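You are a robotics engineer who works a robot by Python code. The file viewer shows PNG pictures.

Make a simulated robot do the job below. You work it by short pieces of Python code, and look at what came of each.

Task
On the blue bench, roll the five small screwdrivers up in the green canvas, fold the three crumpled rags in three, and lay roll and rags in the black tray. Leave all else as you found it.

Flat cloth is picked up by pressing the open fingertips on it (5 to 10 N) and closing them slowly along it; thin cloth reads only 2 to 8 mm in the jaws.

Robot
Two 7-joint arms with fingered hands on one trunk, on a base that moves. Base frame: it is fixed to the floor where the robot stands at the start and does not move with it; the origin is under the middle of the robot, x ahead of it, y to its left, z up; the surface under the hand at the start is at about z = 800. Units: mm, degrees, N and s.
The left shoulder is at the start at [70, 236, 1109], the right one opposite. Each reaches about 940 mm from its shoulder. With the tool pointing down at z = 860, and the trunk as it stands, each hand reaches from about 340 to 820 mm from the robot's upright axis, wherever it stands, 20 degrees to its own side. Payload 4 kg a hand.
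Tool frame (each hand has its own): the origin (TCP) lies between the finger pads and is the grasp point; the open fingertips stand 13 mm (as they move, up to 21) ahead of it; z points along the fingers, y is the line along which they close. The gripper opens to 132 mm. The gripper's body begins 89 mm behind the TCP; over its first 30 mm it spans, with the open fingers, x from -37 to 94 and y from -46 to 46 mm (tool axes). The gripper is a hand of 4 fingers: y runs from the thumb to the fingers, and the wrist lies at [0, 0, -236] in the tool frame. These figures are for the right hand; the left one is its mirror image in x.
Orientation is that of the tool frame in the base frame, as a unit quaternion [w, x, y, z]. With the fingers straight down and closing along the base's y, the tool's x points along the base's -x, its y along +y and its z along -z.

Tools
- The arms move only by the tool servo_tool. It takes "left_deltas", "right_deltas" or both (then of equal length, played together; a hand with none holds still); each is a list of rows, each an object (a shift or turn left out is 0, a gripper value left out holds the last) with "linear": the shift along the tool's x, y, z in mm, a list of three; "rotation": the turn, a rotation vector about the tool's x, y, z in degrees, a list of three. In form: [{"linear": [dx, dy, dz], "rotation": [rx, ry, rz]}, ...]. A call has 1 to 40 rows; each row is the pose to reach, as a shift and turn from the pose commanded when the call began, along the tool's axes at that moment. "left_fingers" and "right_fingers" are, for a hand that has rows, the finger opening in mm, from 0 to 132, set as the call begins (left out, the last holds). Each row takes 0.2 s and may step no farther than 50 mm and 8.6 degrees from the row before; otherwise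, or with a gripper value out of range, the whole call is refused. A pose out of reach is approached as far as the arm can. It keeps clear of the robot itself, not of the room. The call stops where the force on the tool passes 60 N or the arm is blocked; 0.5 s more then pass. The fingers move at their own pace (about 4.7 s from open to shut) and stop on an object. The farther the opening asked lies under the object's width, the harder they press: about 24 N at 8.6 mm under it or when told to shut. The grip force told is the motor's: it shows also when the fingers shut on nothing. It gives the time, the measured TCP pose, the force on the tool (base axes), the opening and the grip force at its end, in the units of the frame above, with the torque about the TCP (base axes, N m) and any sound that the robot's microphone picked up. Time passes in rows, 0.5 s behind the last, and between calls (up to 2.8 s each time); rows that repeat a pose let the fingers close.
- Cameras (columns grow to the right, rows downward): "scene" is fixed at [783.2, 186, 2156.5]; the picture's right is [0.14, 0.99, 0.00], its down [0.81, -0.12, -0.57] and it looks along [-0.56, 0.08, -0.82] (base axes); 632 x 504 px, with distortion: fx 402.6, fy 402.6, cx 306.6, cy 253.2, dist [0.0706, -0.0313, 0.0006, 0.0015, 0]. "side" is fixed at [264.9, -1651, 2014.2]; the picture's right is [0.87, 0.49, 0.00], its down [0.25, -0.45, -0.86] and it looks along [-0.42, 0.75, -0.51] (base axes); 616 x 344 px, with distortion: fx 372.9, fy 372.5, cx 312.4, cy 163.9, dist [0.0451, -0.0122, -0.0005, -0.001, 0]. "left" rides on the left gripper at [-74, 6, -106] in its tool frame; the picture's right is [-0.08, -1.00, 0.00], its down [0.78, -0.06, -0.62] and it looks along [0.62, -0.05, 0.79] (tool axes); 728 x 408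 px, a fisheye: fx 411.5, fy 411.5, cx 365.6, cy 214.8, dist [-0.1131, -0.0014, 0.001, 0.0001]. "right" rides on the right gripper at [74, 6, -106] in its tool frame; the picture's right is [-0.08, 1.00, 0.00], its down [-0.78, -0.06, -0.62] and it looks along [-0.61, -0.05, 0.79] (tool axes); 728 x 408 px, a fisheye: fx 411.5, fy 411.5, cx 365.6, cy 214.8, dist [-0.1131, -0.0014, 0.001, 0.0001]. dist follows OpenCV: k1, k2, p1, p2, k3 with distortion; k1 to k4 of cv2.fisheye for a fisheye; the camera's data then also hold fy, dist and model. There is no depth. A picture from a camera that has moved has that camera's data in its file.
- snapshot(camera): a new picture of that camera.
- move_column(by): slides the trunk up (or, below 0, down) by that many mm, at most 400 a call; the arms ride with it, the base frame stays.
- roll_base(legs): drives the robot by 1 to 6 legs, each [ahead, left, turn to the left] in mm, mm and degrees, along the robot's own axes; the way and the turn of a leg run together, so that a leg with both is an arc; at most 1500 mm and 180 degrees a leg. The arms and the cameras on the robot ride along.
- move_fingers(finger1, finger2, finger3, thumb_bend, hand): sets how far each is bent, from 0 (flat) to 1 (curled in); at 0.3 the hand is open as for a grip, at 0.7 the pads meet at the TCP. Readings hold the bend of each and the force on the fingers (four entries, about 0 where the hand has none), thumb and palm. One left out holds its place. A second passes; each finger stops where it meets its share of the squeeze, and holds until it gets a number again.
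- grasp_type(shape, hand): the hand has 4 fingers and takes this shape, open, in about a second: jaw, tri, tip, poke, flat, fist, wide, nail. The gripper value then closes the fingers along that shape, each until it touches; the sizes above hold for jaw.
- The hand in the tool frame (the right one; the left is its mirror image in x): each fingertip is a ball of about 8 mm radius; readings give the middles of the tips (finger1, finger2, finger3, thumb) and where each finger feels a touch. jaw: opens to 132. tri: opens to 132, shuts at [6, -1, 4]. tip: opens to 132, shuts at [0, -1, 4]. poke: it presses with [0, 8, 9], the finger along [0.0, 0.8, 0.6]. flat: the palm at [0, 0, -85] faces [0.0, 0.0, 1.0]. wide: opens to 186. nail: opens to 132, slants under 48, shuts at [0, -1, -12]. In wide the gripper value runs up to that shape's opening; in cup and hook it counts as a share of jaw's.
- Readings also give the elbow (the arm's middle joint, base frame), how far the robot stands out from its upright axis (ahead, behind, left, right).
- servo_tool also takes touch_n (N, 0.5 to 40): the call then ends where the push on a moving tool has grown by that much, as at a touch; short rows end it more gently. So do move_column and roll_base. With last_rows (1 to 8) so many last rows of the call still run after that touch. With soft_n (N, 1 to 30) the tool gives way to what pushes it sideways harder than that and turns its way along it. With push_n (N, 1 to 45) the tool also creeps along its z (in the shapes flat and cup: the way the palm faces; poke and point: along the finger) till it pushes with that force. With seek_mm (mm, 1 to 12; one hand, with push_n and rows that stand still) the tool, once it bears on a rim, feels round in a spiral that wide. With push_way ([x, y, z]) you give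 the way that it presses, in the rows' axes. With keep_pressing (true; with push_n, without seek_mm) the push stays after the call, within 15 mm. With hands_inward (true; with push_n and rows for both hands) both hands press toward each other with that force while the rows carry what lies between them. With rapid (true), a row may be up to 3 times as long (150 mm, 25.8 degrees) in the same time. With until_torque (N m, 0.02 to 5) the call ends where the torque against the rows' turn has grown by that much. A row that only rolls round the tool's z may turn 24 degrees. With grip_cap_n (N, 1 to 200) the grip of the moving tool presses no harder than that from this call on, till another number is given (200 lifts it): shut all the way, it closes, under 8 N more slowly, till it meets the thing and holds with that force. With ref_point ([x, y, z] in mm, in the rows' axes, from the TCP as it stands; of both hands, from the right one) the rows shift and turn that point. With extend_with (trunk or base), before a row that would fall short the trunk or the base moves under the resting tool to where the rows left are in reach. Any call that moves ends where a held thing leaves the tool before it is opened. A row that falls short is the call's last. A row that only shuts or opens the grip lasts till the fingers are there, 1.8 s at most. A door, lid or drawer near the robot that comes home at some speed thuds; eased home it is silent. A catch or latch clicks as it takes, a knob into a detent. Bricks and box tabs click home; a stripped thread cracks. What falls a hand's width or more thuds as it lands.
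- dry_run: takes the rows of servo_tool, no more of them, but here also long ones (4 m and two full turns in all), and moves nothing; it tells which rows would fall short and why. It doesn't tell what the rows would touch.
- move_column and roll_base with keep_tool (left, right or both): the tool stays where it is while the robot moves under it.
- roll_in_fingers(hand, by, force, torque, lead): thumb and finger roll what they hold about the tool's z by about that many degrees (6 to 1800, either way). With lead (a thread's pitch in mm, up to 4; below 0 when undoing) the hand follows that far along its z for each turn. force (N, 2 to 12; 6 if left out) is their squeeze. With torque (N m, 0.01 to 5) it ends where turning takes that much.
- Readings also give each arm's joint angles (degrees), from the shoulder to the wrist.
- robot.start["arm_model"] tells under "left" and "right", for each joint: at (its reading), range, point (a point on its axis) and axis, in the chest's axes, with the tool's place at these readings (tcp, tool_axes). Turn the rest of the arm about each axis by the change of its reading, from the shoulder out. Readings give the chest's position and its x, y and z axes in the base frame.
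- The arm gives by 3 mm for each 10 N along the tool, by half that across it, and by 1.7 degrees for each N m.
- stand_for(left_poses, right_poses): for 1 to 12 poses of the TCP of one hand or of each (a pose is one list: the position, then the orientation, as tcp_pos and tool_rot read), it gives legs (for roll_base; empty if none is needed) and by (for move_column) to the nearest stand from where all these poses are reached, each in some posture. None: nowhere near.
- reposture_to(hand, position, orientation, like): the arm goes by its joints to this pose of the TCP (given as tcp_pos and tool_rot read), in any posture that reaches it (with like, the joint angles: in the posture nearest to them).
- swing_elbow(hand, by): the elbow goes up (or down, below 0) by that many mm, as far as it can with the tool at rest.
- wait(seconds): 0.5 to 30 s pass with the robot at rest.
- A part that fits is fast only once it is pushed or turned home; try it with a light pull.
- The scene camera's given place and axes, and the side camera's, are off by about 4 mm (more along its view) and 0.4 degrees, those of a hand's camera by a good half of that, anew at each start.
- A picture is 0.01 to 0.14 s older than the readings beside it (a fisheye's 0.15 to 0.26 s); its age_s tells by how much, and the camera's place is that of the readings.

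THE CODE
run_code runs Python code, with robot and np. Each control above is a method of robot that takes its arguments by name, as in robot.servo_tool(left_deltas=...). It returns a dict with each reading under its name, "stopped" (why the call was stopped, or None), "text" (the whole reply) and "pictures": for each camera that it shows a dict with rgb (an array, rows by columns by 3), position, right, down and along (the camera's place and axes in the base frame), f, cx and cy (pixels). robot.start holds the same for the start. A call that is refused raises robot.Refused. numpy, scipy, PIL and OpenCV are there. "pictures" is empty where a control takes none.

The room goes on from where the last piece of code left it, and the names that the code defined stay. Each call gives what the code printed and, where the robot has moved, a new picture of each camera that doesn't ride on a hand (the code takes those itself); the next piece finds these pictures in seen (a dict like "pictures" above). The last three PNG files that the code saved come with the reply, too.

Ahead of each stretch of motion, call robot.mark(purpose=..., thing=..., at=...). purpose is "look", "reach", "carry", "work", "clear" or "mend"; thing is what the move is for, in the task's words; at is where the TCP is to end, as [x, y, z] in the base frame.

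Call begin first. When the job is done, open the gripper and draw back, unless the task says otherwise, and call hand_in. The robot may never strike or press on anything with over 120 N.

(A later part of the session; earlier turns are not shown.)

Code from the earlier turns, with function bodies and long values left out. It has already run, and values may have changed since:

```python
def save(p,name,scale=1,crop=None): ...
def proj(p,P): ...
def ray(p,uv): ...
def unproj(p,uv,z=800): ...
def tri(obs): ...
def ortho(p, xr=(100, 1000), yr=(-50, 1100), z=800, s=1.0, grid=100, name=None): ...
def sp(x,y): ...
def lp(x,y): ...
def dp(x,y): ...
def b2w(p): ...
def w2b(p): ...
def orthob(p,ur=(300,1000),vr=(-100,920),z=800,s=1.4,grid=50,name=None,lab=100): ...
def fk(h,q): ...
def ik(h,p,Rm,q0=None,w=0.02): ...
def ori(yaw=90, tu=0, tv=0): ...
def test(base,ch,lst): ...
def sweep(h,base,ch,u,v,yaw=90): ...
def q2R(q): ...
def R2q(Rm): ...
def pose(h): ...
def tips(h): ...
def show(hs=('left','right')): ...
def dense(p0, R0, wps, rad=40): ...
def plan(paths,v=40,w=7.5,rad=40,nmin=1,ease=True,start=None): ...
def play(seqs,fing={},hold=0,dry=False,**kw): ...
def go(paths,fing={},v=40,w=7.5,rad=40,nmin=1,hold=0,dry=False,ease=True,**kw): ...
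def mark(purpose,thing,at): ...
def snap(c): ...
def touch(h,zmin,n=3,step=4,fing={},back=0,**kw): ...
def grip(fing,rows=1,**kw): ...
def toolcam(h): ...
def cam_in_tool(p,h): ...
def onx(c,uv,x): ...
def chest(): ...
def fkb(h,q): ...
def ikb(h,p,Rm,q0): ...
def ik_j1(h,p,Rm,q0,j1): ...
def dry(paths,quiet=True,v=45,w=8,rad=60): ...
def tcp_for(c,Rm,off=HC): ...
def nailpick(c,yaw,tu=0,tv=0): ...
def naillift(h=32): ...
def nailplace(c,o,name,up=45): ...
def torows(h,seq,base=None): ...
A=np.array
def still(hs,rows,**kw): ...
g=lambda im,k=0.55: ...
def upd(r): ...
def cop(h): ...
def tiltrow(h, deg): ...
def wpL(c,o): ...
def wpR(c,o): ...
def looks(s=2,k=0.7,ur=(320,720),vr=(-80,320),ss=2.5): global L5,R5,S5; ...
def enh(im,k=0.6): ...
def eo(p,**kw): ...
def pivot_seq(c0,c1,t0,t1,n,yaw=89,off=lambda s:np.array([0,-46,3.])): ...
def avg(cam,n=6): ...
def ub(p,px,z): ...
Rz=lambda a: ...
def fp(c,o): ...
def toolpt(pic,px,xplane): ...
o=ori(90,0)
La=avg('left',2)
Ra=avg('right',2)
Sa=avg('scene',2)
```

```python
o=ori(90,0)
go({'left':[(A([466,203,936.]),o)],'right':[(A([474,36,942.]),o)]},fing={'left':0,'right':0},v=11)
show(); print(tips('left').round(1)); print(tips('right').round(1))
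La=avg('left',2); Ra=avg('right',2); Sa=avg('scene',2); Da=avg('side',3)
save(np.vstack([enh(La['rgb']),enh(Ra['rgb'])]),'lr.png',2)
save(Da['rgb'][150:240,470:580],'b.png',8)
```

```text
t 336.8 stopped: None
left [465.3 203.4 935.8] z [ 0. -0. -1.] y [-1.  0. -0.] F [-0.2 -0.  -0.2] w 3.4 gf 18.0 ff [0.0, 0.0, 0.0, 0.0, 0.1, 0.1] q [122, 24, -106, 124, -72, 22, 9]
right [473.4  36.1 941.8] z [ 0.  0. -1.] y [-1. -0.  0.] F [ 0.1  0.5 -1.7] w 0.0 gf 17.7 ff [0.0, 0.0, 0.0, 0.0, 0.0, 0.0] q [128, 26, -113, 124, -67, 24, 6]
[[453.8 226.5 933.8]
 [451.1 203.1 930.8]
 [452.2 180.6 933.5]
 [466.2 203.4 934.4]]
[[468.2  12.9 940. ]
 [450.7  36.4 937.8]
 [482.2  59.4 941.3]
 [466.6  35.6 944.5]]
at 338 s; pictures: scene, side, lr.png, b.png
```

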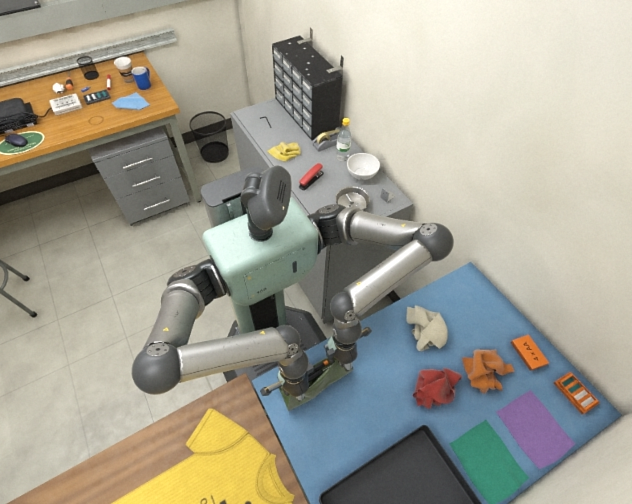

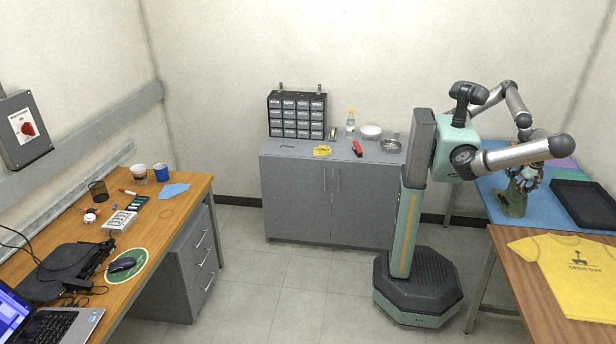

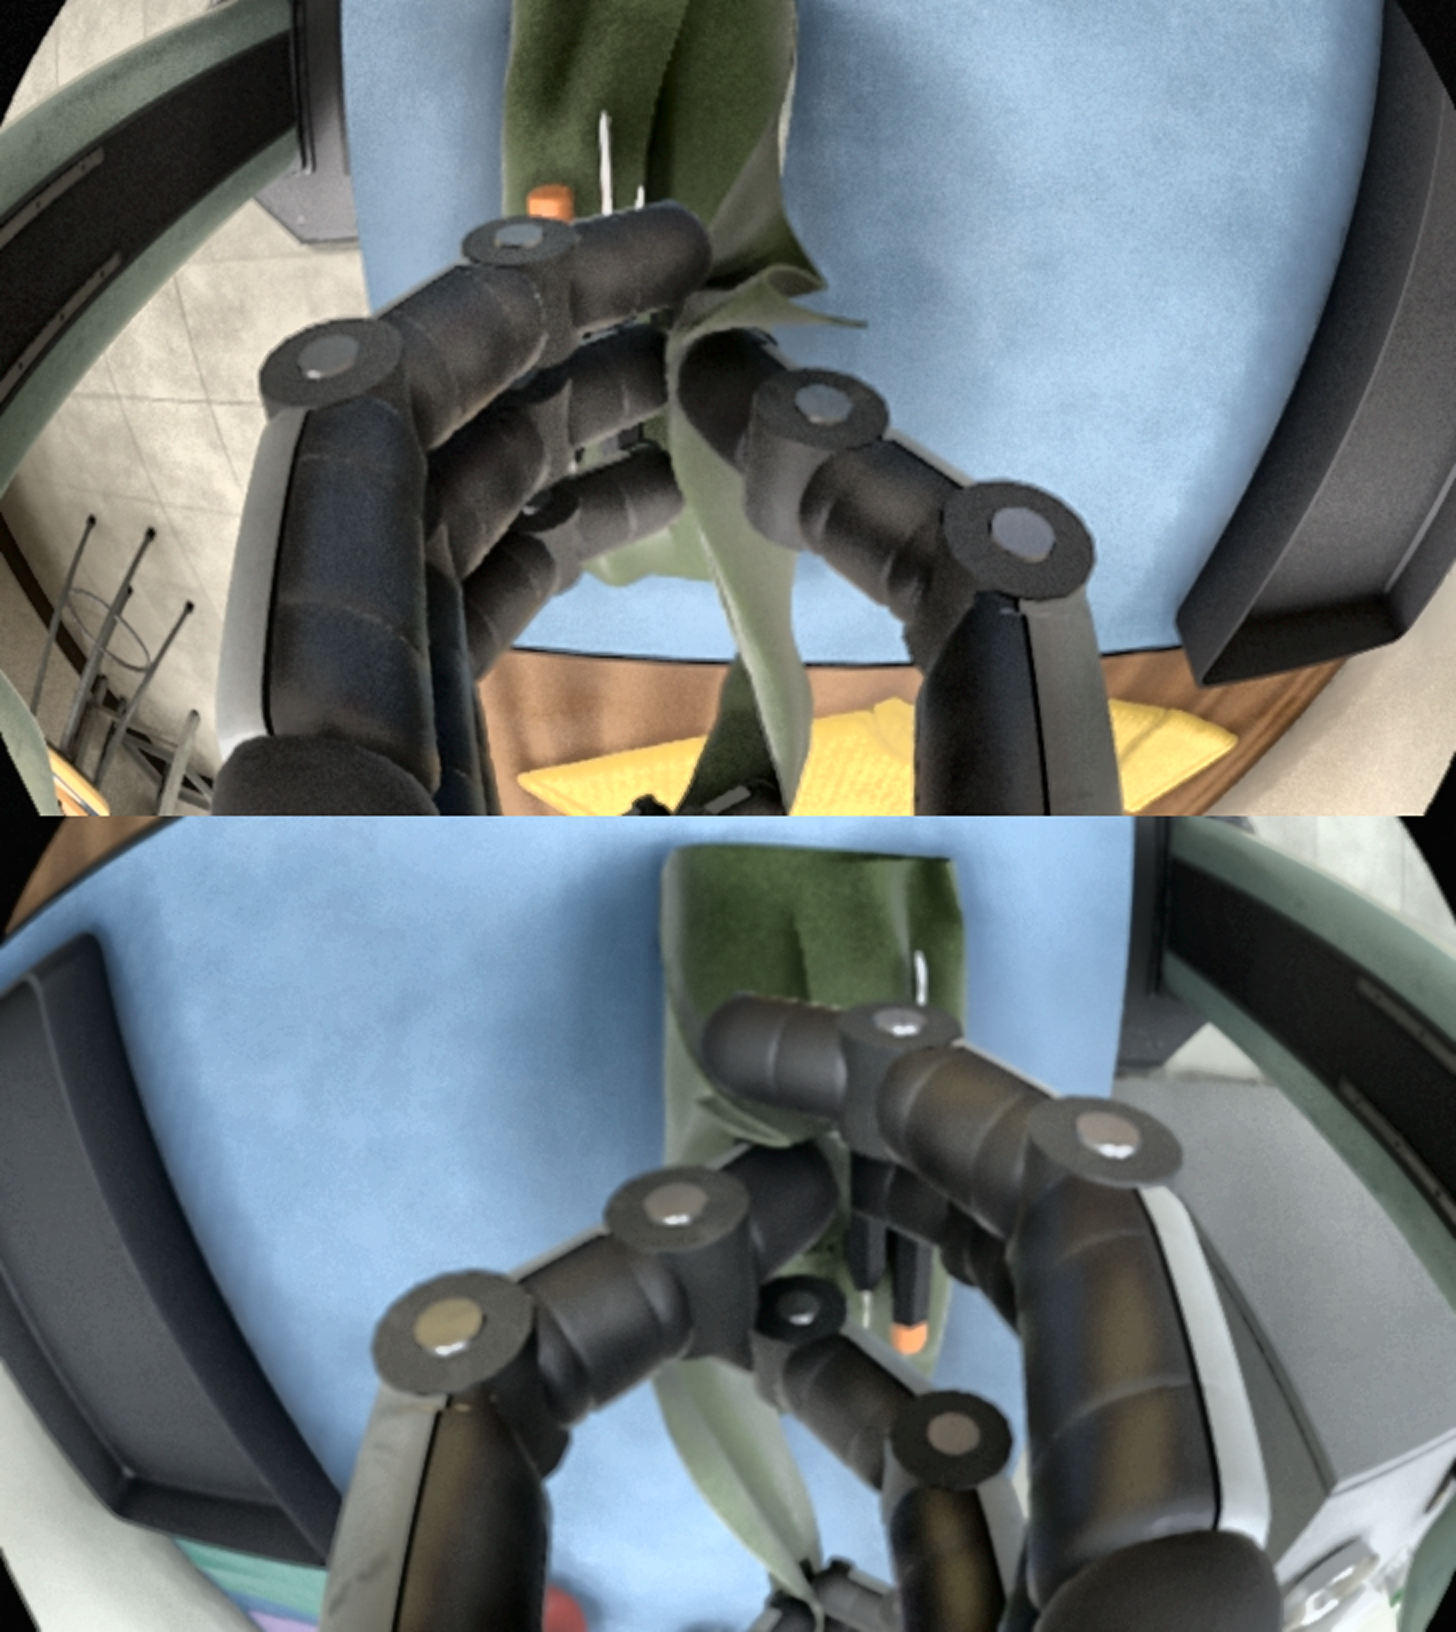

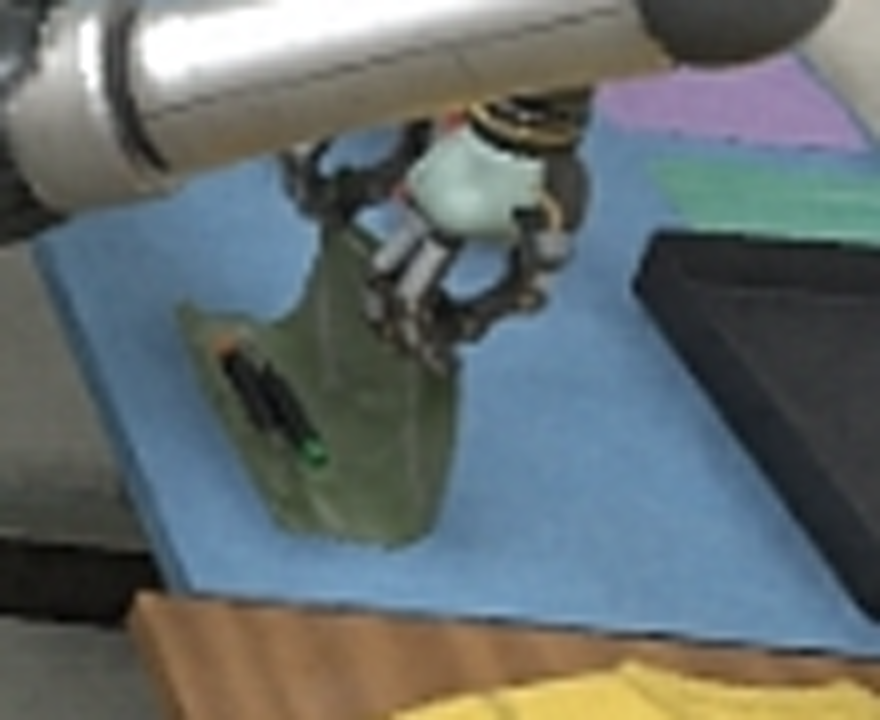

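```python
Sa=avg('scene',6)
save(np.hstack([eo(Sa,ur=(360,540),vr=(-30,280),z=810,s=2.6,grid=20),eo(Ra,ur=(360,540),vr=(-30,280),z=810,s=2.6,grid=20)]),'a.png')
save(eo(La,ur=(360,540),vr=(-30,280),z=810,s=2.6,grid=20),'b.png')
```

```text
at 339 s; pictures: a.png, b.png
```

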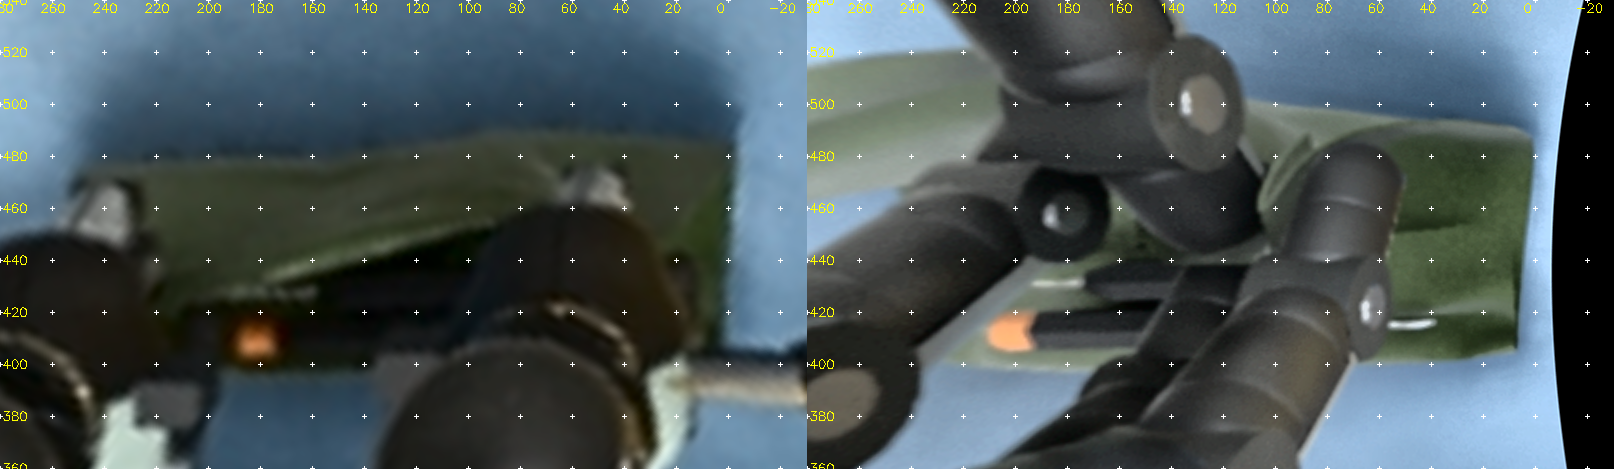

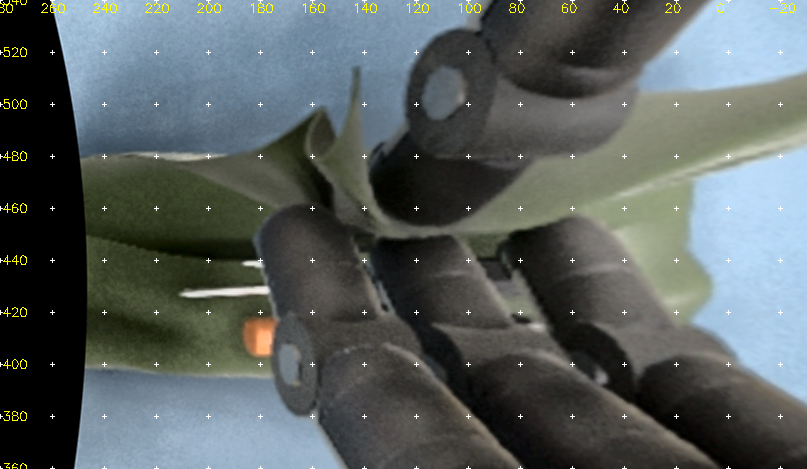

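```python
o=ori(90,0)
go({'left':[(A([450,204.5,951.]),o)],'right':[(A([453,34,969.]),o)]},fing={'left':0,'right':0},v=7)
show()
La=avg('left',2); Ra=avg('right',2); Sa=avg('scene',3); Da=avg('side',3)
save(np.vstack([enh(La['rgb']),enh(Ra['rgb'])]),'lr.png',2)
save(np.hstack([eo(P,ur=(360,540),vr=(-30,280),z=810,s=1.8,grid=20) for P in (La,Sa,Ra)]),'a.png')
save(Da['rgb'][150:240,470:580],'b.png',8)
```

```text
t 340.9 stopped: None
left [450.2 204.1 951.1] z [-0. -0. -1.] y [-1.  0.  0.] F [ 0.2 -1.1  0.2] w 3.4 gf 18.2 ff [0.0, 0.0, 0.0, 0.1, 0.0, 0.0] q [127, 24, -107, 127, -68, 25, 12]
right [452.6  34.9 968.8] z [ 0.  0. -1.] y [-1. -0.  0.] F [-0.4  1.5 -1.5] w 0.0 gf 18.5 ff [0.0, 0.1, 0.0, 0.0, 0.0, 0.0] q [131, 28, -110, 128, -68, 28, 9]
at 341 s; pictures: scene, side, lr.png, a.png, b.png
```

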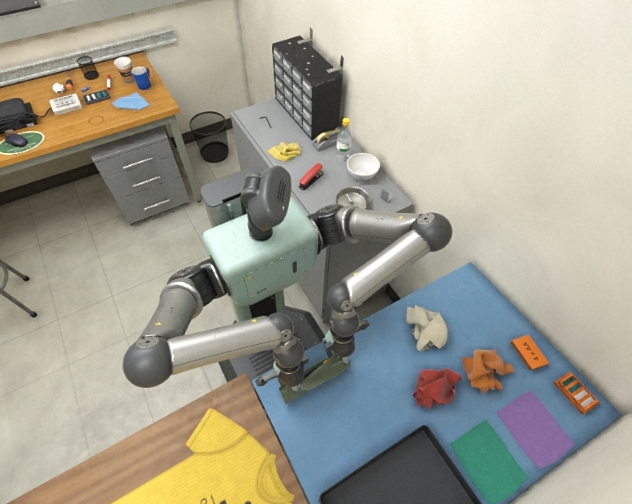

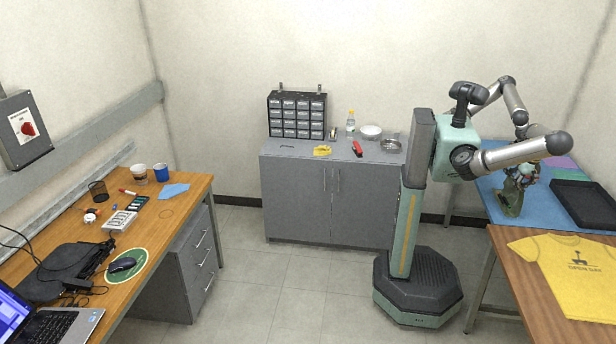

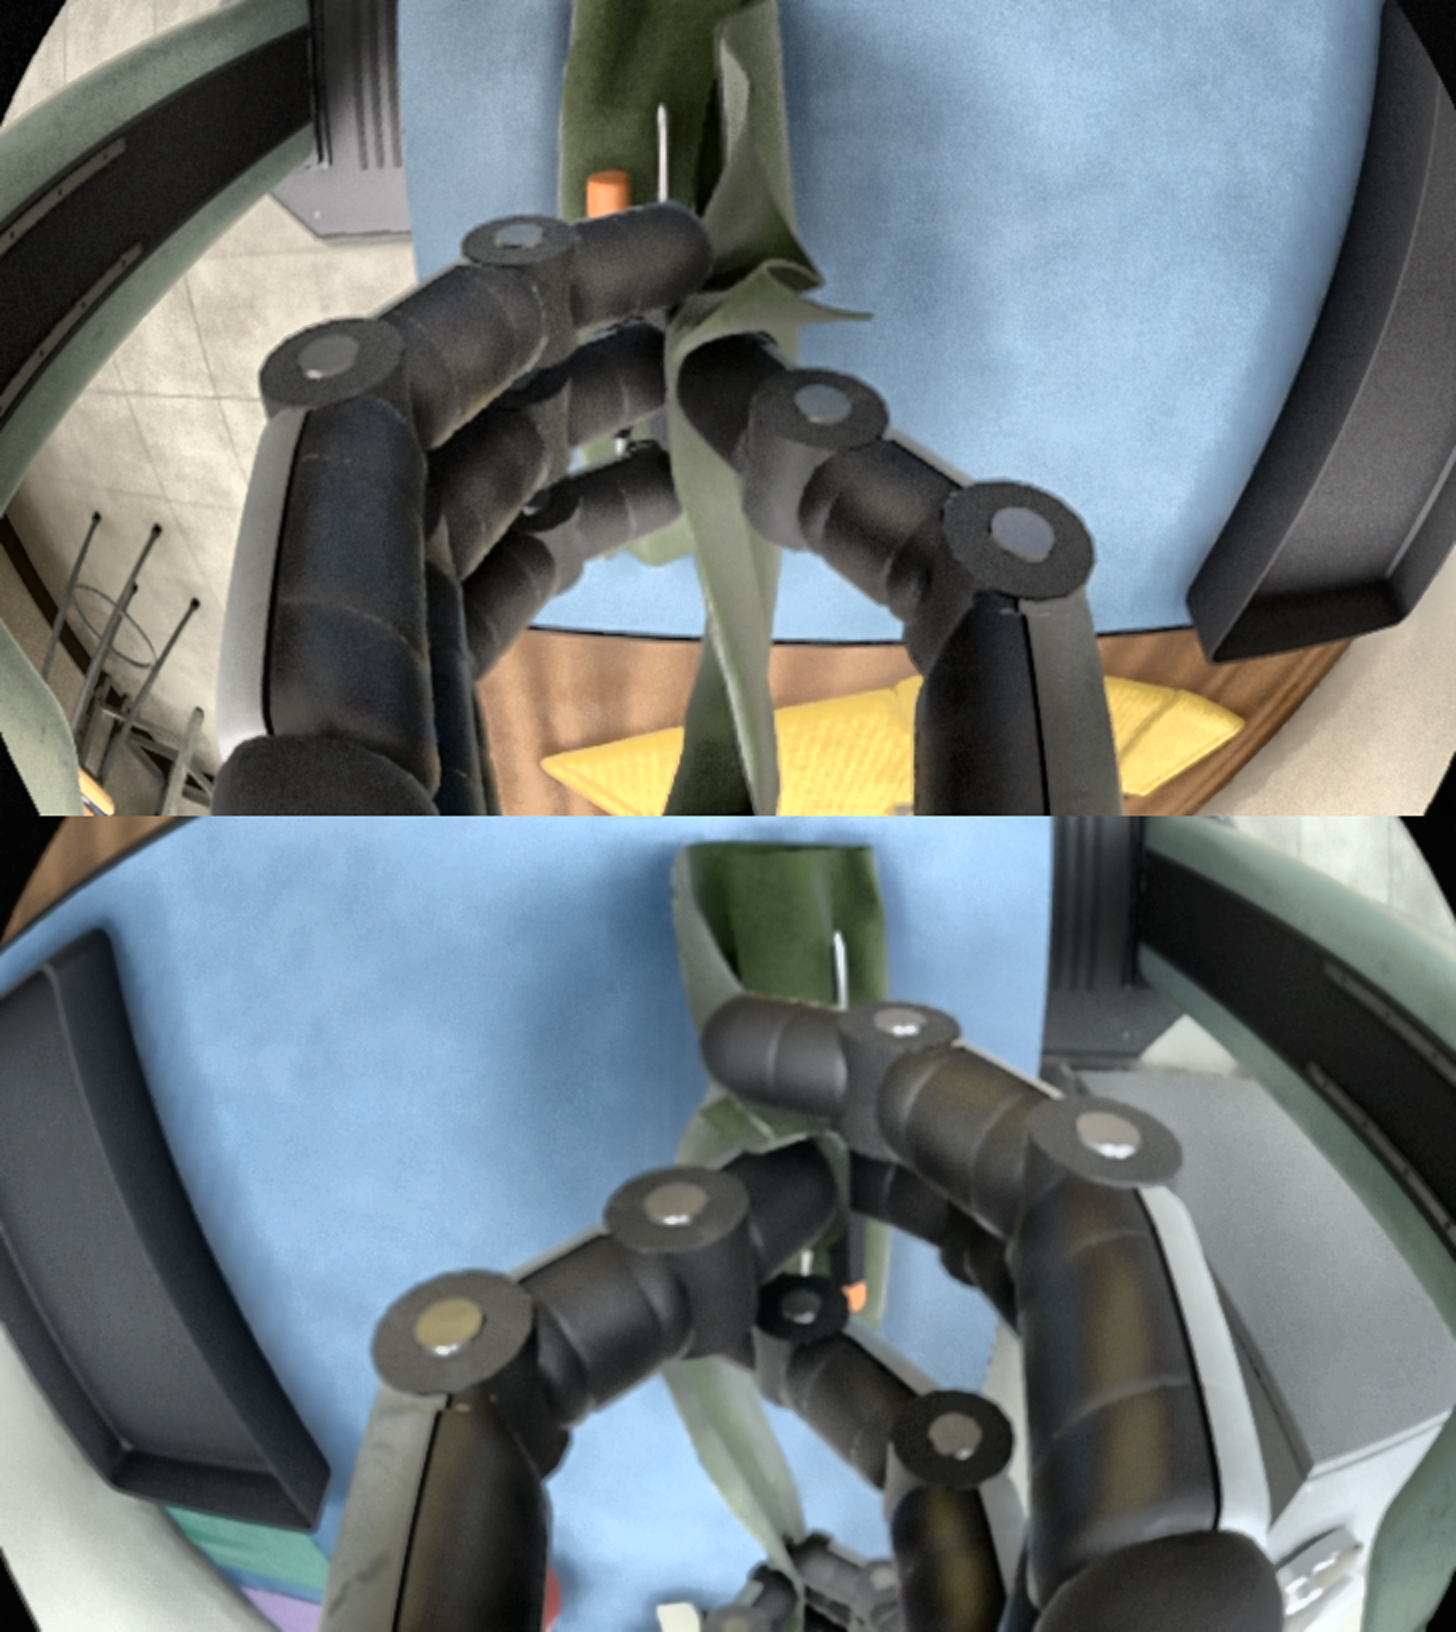

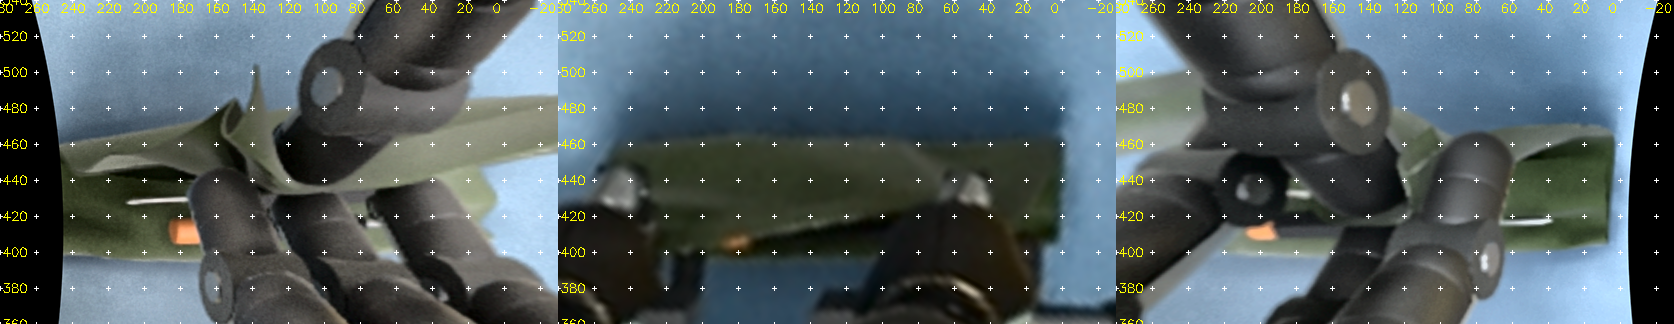

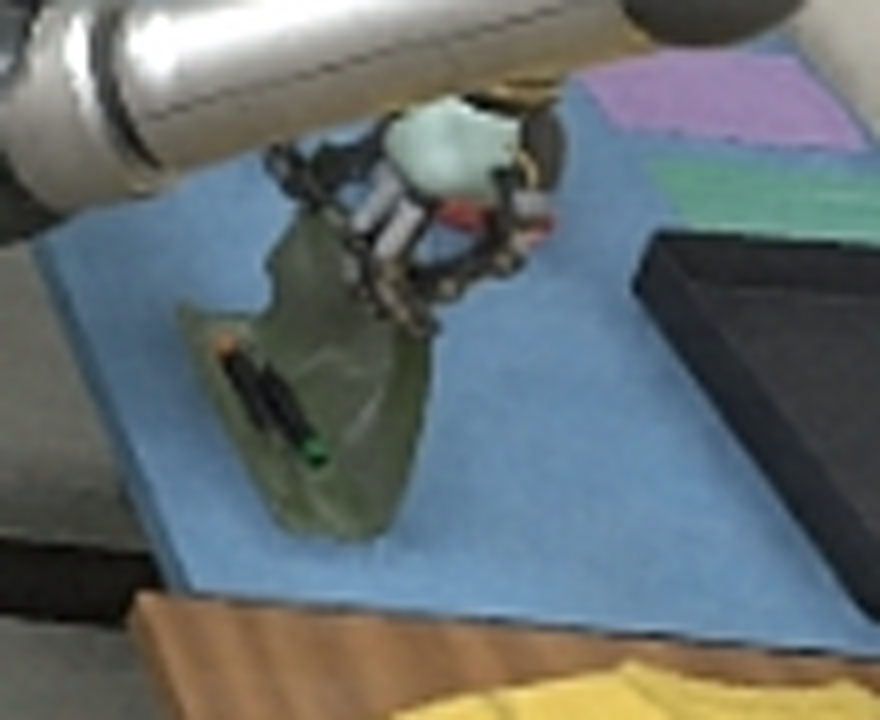

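```python
def inv(L,phi):
    # pinch position for a cloth of length L from the anchor, leaving the stack at angle phi (deg from +u)
    r=7.5; a=np.radians(phi)
    if phi<=111: c=A([438,808.]); used=r*a
    else: c=A([433,821.]); used=r*a+13.9
    t=c+r*A([np.sin(a),-np.cos(a)]); return t+(L-used)*A([np.cos(a),np.sin(a)])
offL=A([0,6.5,3.5]); offR=A([0,15.,1.])   # pinch point in tool frames
wpL=[];wpR=[]
for phi,tu in [(96,0),(106,-3),(117,-6),(128,-9),(136,-12)]:
    o=ori(90,tu); a=inv(159,phi); b=inv(176,phi)+[0,3]
    wpL.append((tcp_for((a[0],203.5,a[1]),o,offL),o)); wpR.append((tcp_for((b[0],35,b[1]),o,offR),o))
o=ori(90,-12)
wpL.append((tcp_for((338,203,865),o,offL),o)); wpR.append((tcp_for((324,36,872),o,offR),o))
for a,b in zip(wpL,wpR): print(a[0].round(),b[0].round(),np.linalg.norm((a[0]+a[1]@offL)-(b[0]+b[1]@offR)).round(1))
pl,Rl=pose('left'); pr,Rr=pose('right'); print(np.linalg.norm((pl+Rl@offL)-(pr+Rr@offR)))
print(dry({'left':wpL,'right':wpR},v=20,rad=10))
```

```text
[437. 204. 958.] [443.  35. 975.] 169.7
[412. 204. 953.] [416.  35. 969.] 169.7
[388. 204. 943.] [388.  35. 958.] 169.7
[367. 204. 929.] [364.  35. 942.] 169.6
[354. 204. 917.] [349.  35. 927.] 169.6
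[345. 203. 867.] [339.  36. 870.] 167.7
170.59319149784434
(9, 'every row is in reach')
at 341 s; pictures: scene, side
```

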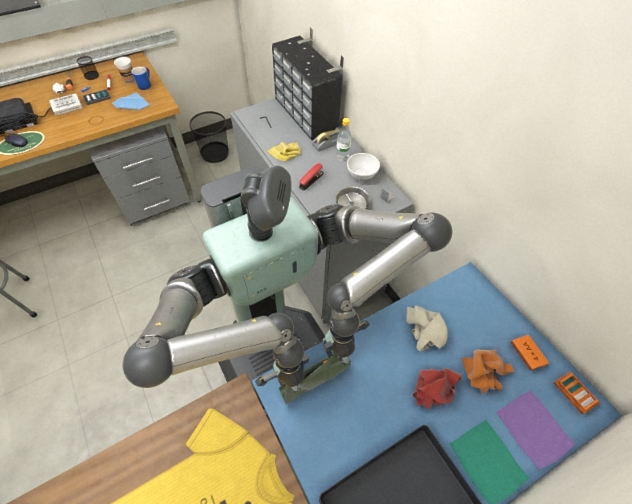

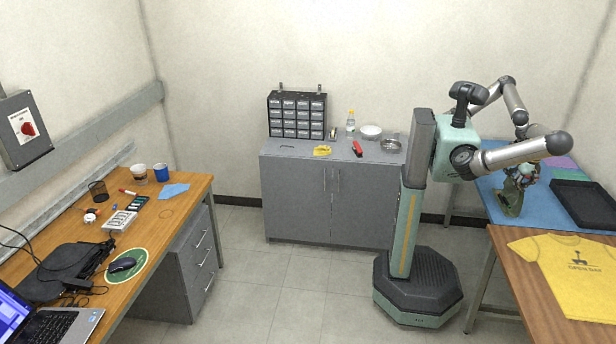

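```python
show(['left','right'])
for a,b in zip(wpL,wpR): print(np.round(a[0],1),np.round(b[0],1))
La=avg('left',2);Ra=avg('right',2);Sa=avg('scene',2); Da=avg('side',2)
save(np.vstack([enh(La['rgb']),enh(Ra['rgb'])]),'lr.png',2)
save(Sa,'a.png',2)
save(Da['rgb'][130:260,440:610],'d.png',6)
import inspect
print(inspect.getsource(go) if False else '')
```

```text
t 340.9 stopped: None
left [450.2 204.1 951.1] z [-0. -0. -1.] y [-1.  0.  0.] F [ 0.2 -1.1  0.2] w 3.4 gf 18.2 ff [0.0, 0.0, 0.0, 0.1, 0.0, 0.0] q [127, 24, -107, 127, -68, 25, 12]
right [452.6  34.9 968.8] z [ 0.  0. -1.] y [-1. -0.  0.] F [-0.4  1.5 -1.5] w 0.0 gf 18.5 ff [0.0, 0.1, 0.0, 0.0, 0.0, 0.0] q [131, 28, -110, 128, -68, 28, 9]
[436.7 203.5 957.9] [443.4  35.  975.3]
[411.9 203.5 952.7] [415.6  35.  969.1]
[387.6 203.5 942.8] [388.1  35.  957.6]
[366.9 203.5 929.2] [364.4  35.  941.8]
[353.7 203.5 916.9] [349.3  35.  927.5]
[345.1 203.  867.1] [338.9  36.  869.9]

at 341 s; pictures: lr.png, a.png, d.png
```

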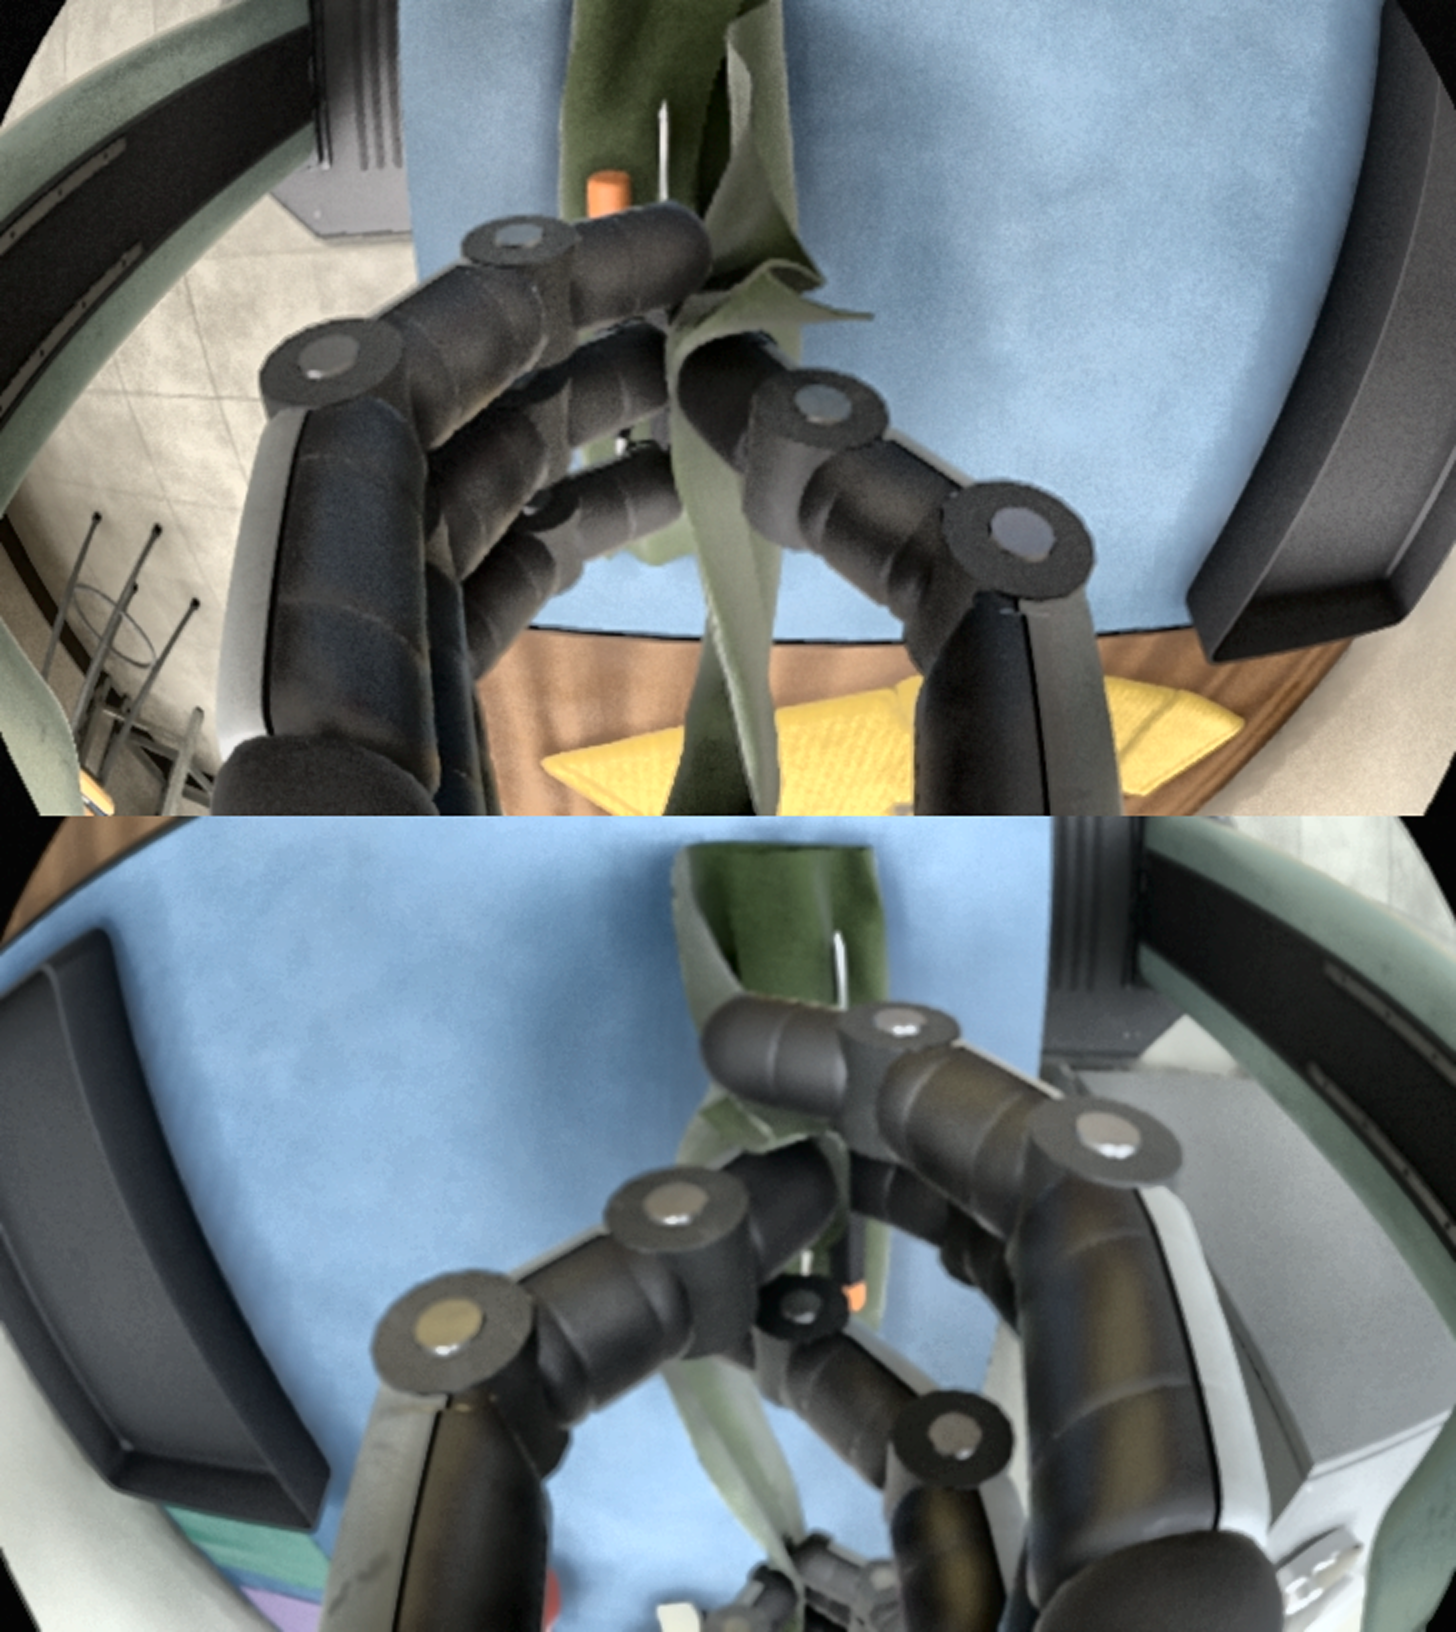

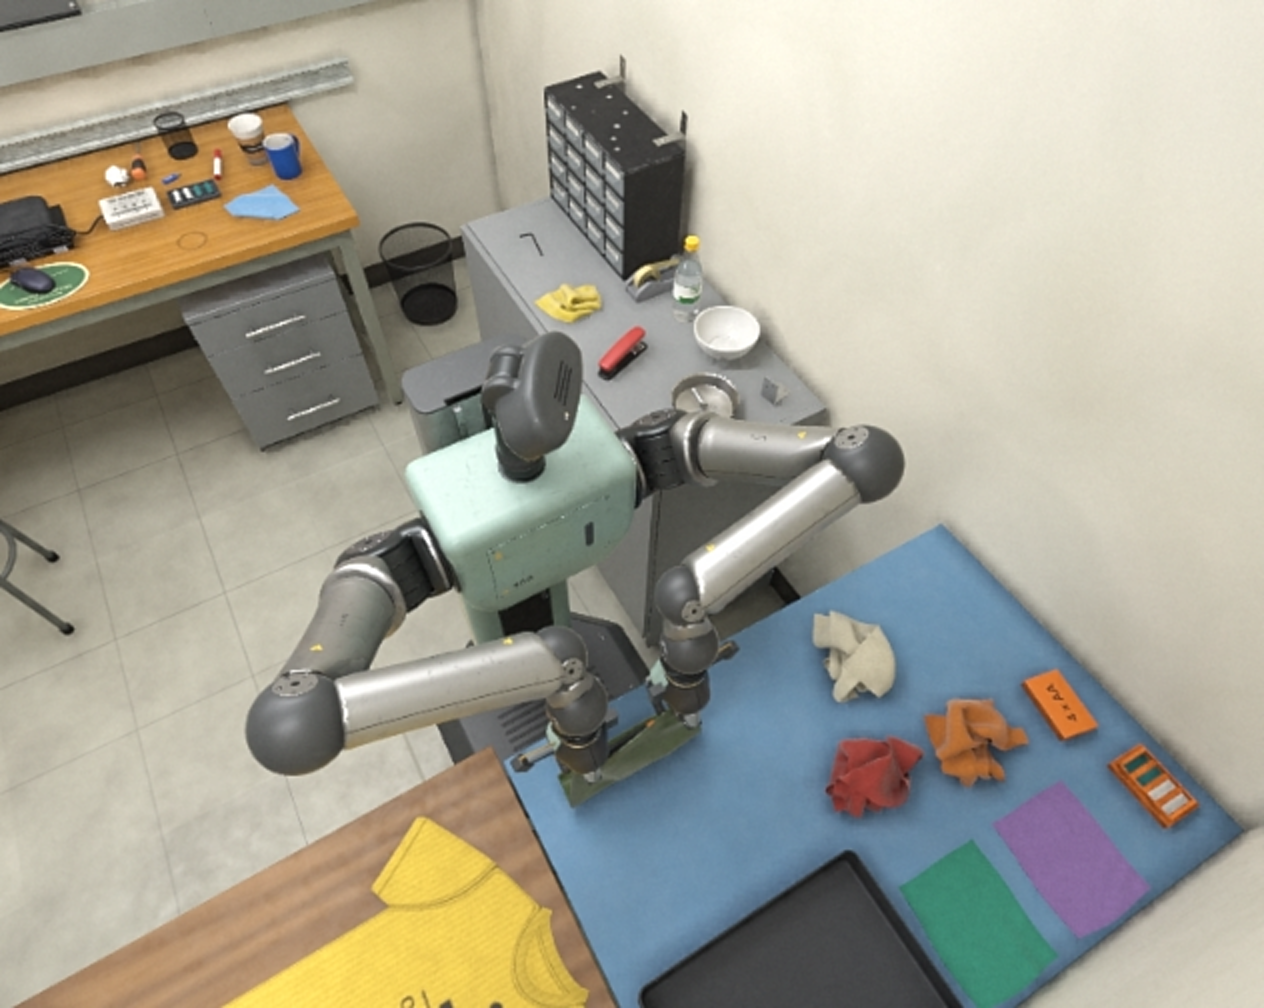

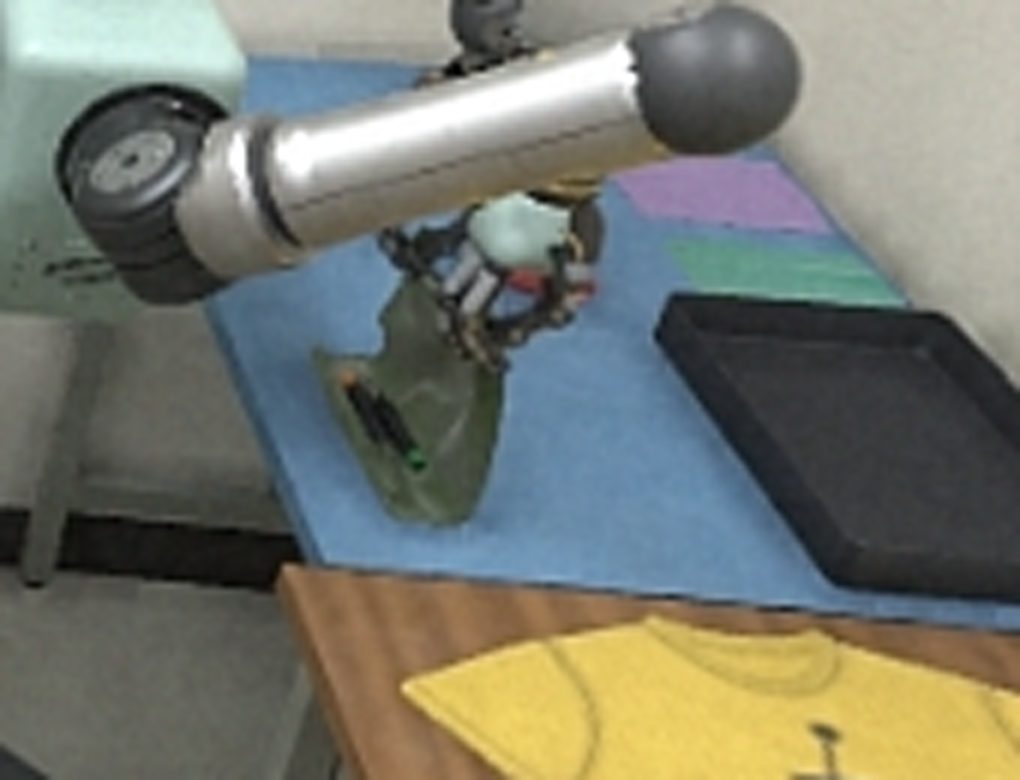

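```python
mark('work','green canvas',[(345+339)/2,120,868])
r=go({'left':wpL[:5],'right':wpR[:5]},fing={'left':0,'right':0},v=8,rad=10)
show(['left','right'])
La=avg('left',2);Ra=avg('right',2);Sa=avg('scene',2); Da=avg('side',2)
save(np.vstack([enh(La['rgb']),enh(Ra['rgb'])]),'lr.png',2)
save(eo(Sa,ur=(300,560),vr=(-60,320),z=810,s=3,grid=20),'a.png')
save(Da['rgb'][150:240,470:580],'d.png',8)
```

```text
t 345.0 stopped: None
left [353.9 203.8 916.4] z [-0.21 -0.   -0.98] y [-0.98 -0.    0.21] F [ 0.3 -0.4 -0.4] w 3.4 gf 17.6 ff [0.1, 0.0, 0.0, 0.0, 0.0, 0.1] q [120, 25, -105, 136, -64, 29, 22]
right [349.6  34.7 926.7] z [-0.2  -0.   -0.98] y [-0.98  0.01  0.2 ] F [ 0.2  0.6 -1.5] w 0.0 gf 17.9 ff [0.1, 0.0, 0.0, 0.1, 0.0, 0.0] q [124, 29, -107, 139, -63, 31, 22]
at 345 s; pictures: scene, side, lr.png, a.png, d.png
```

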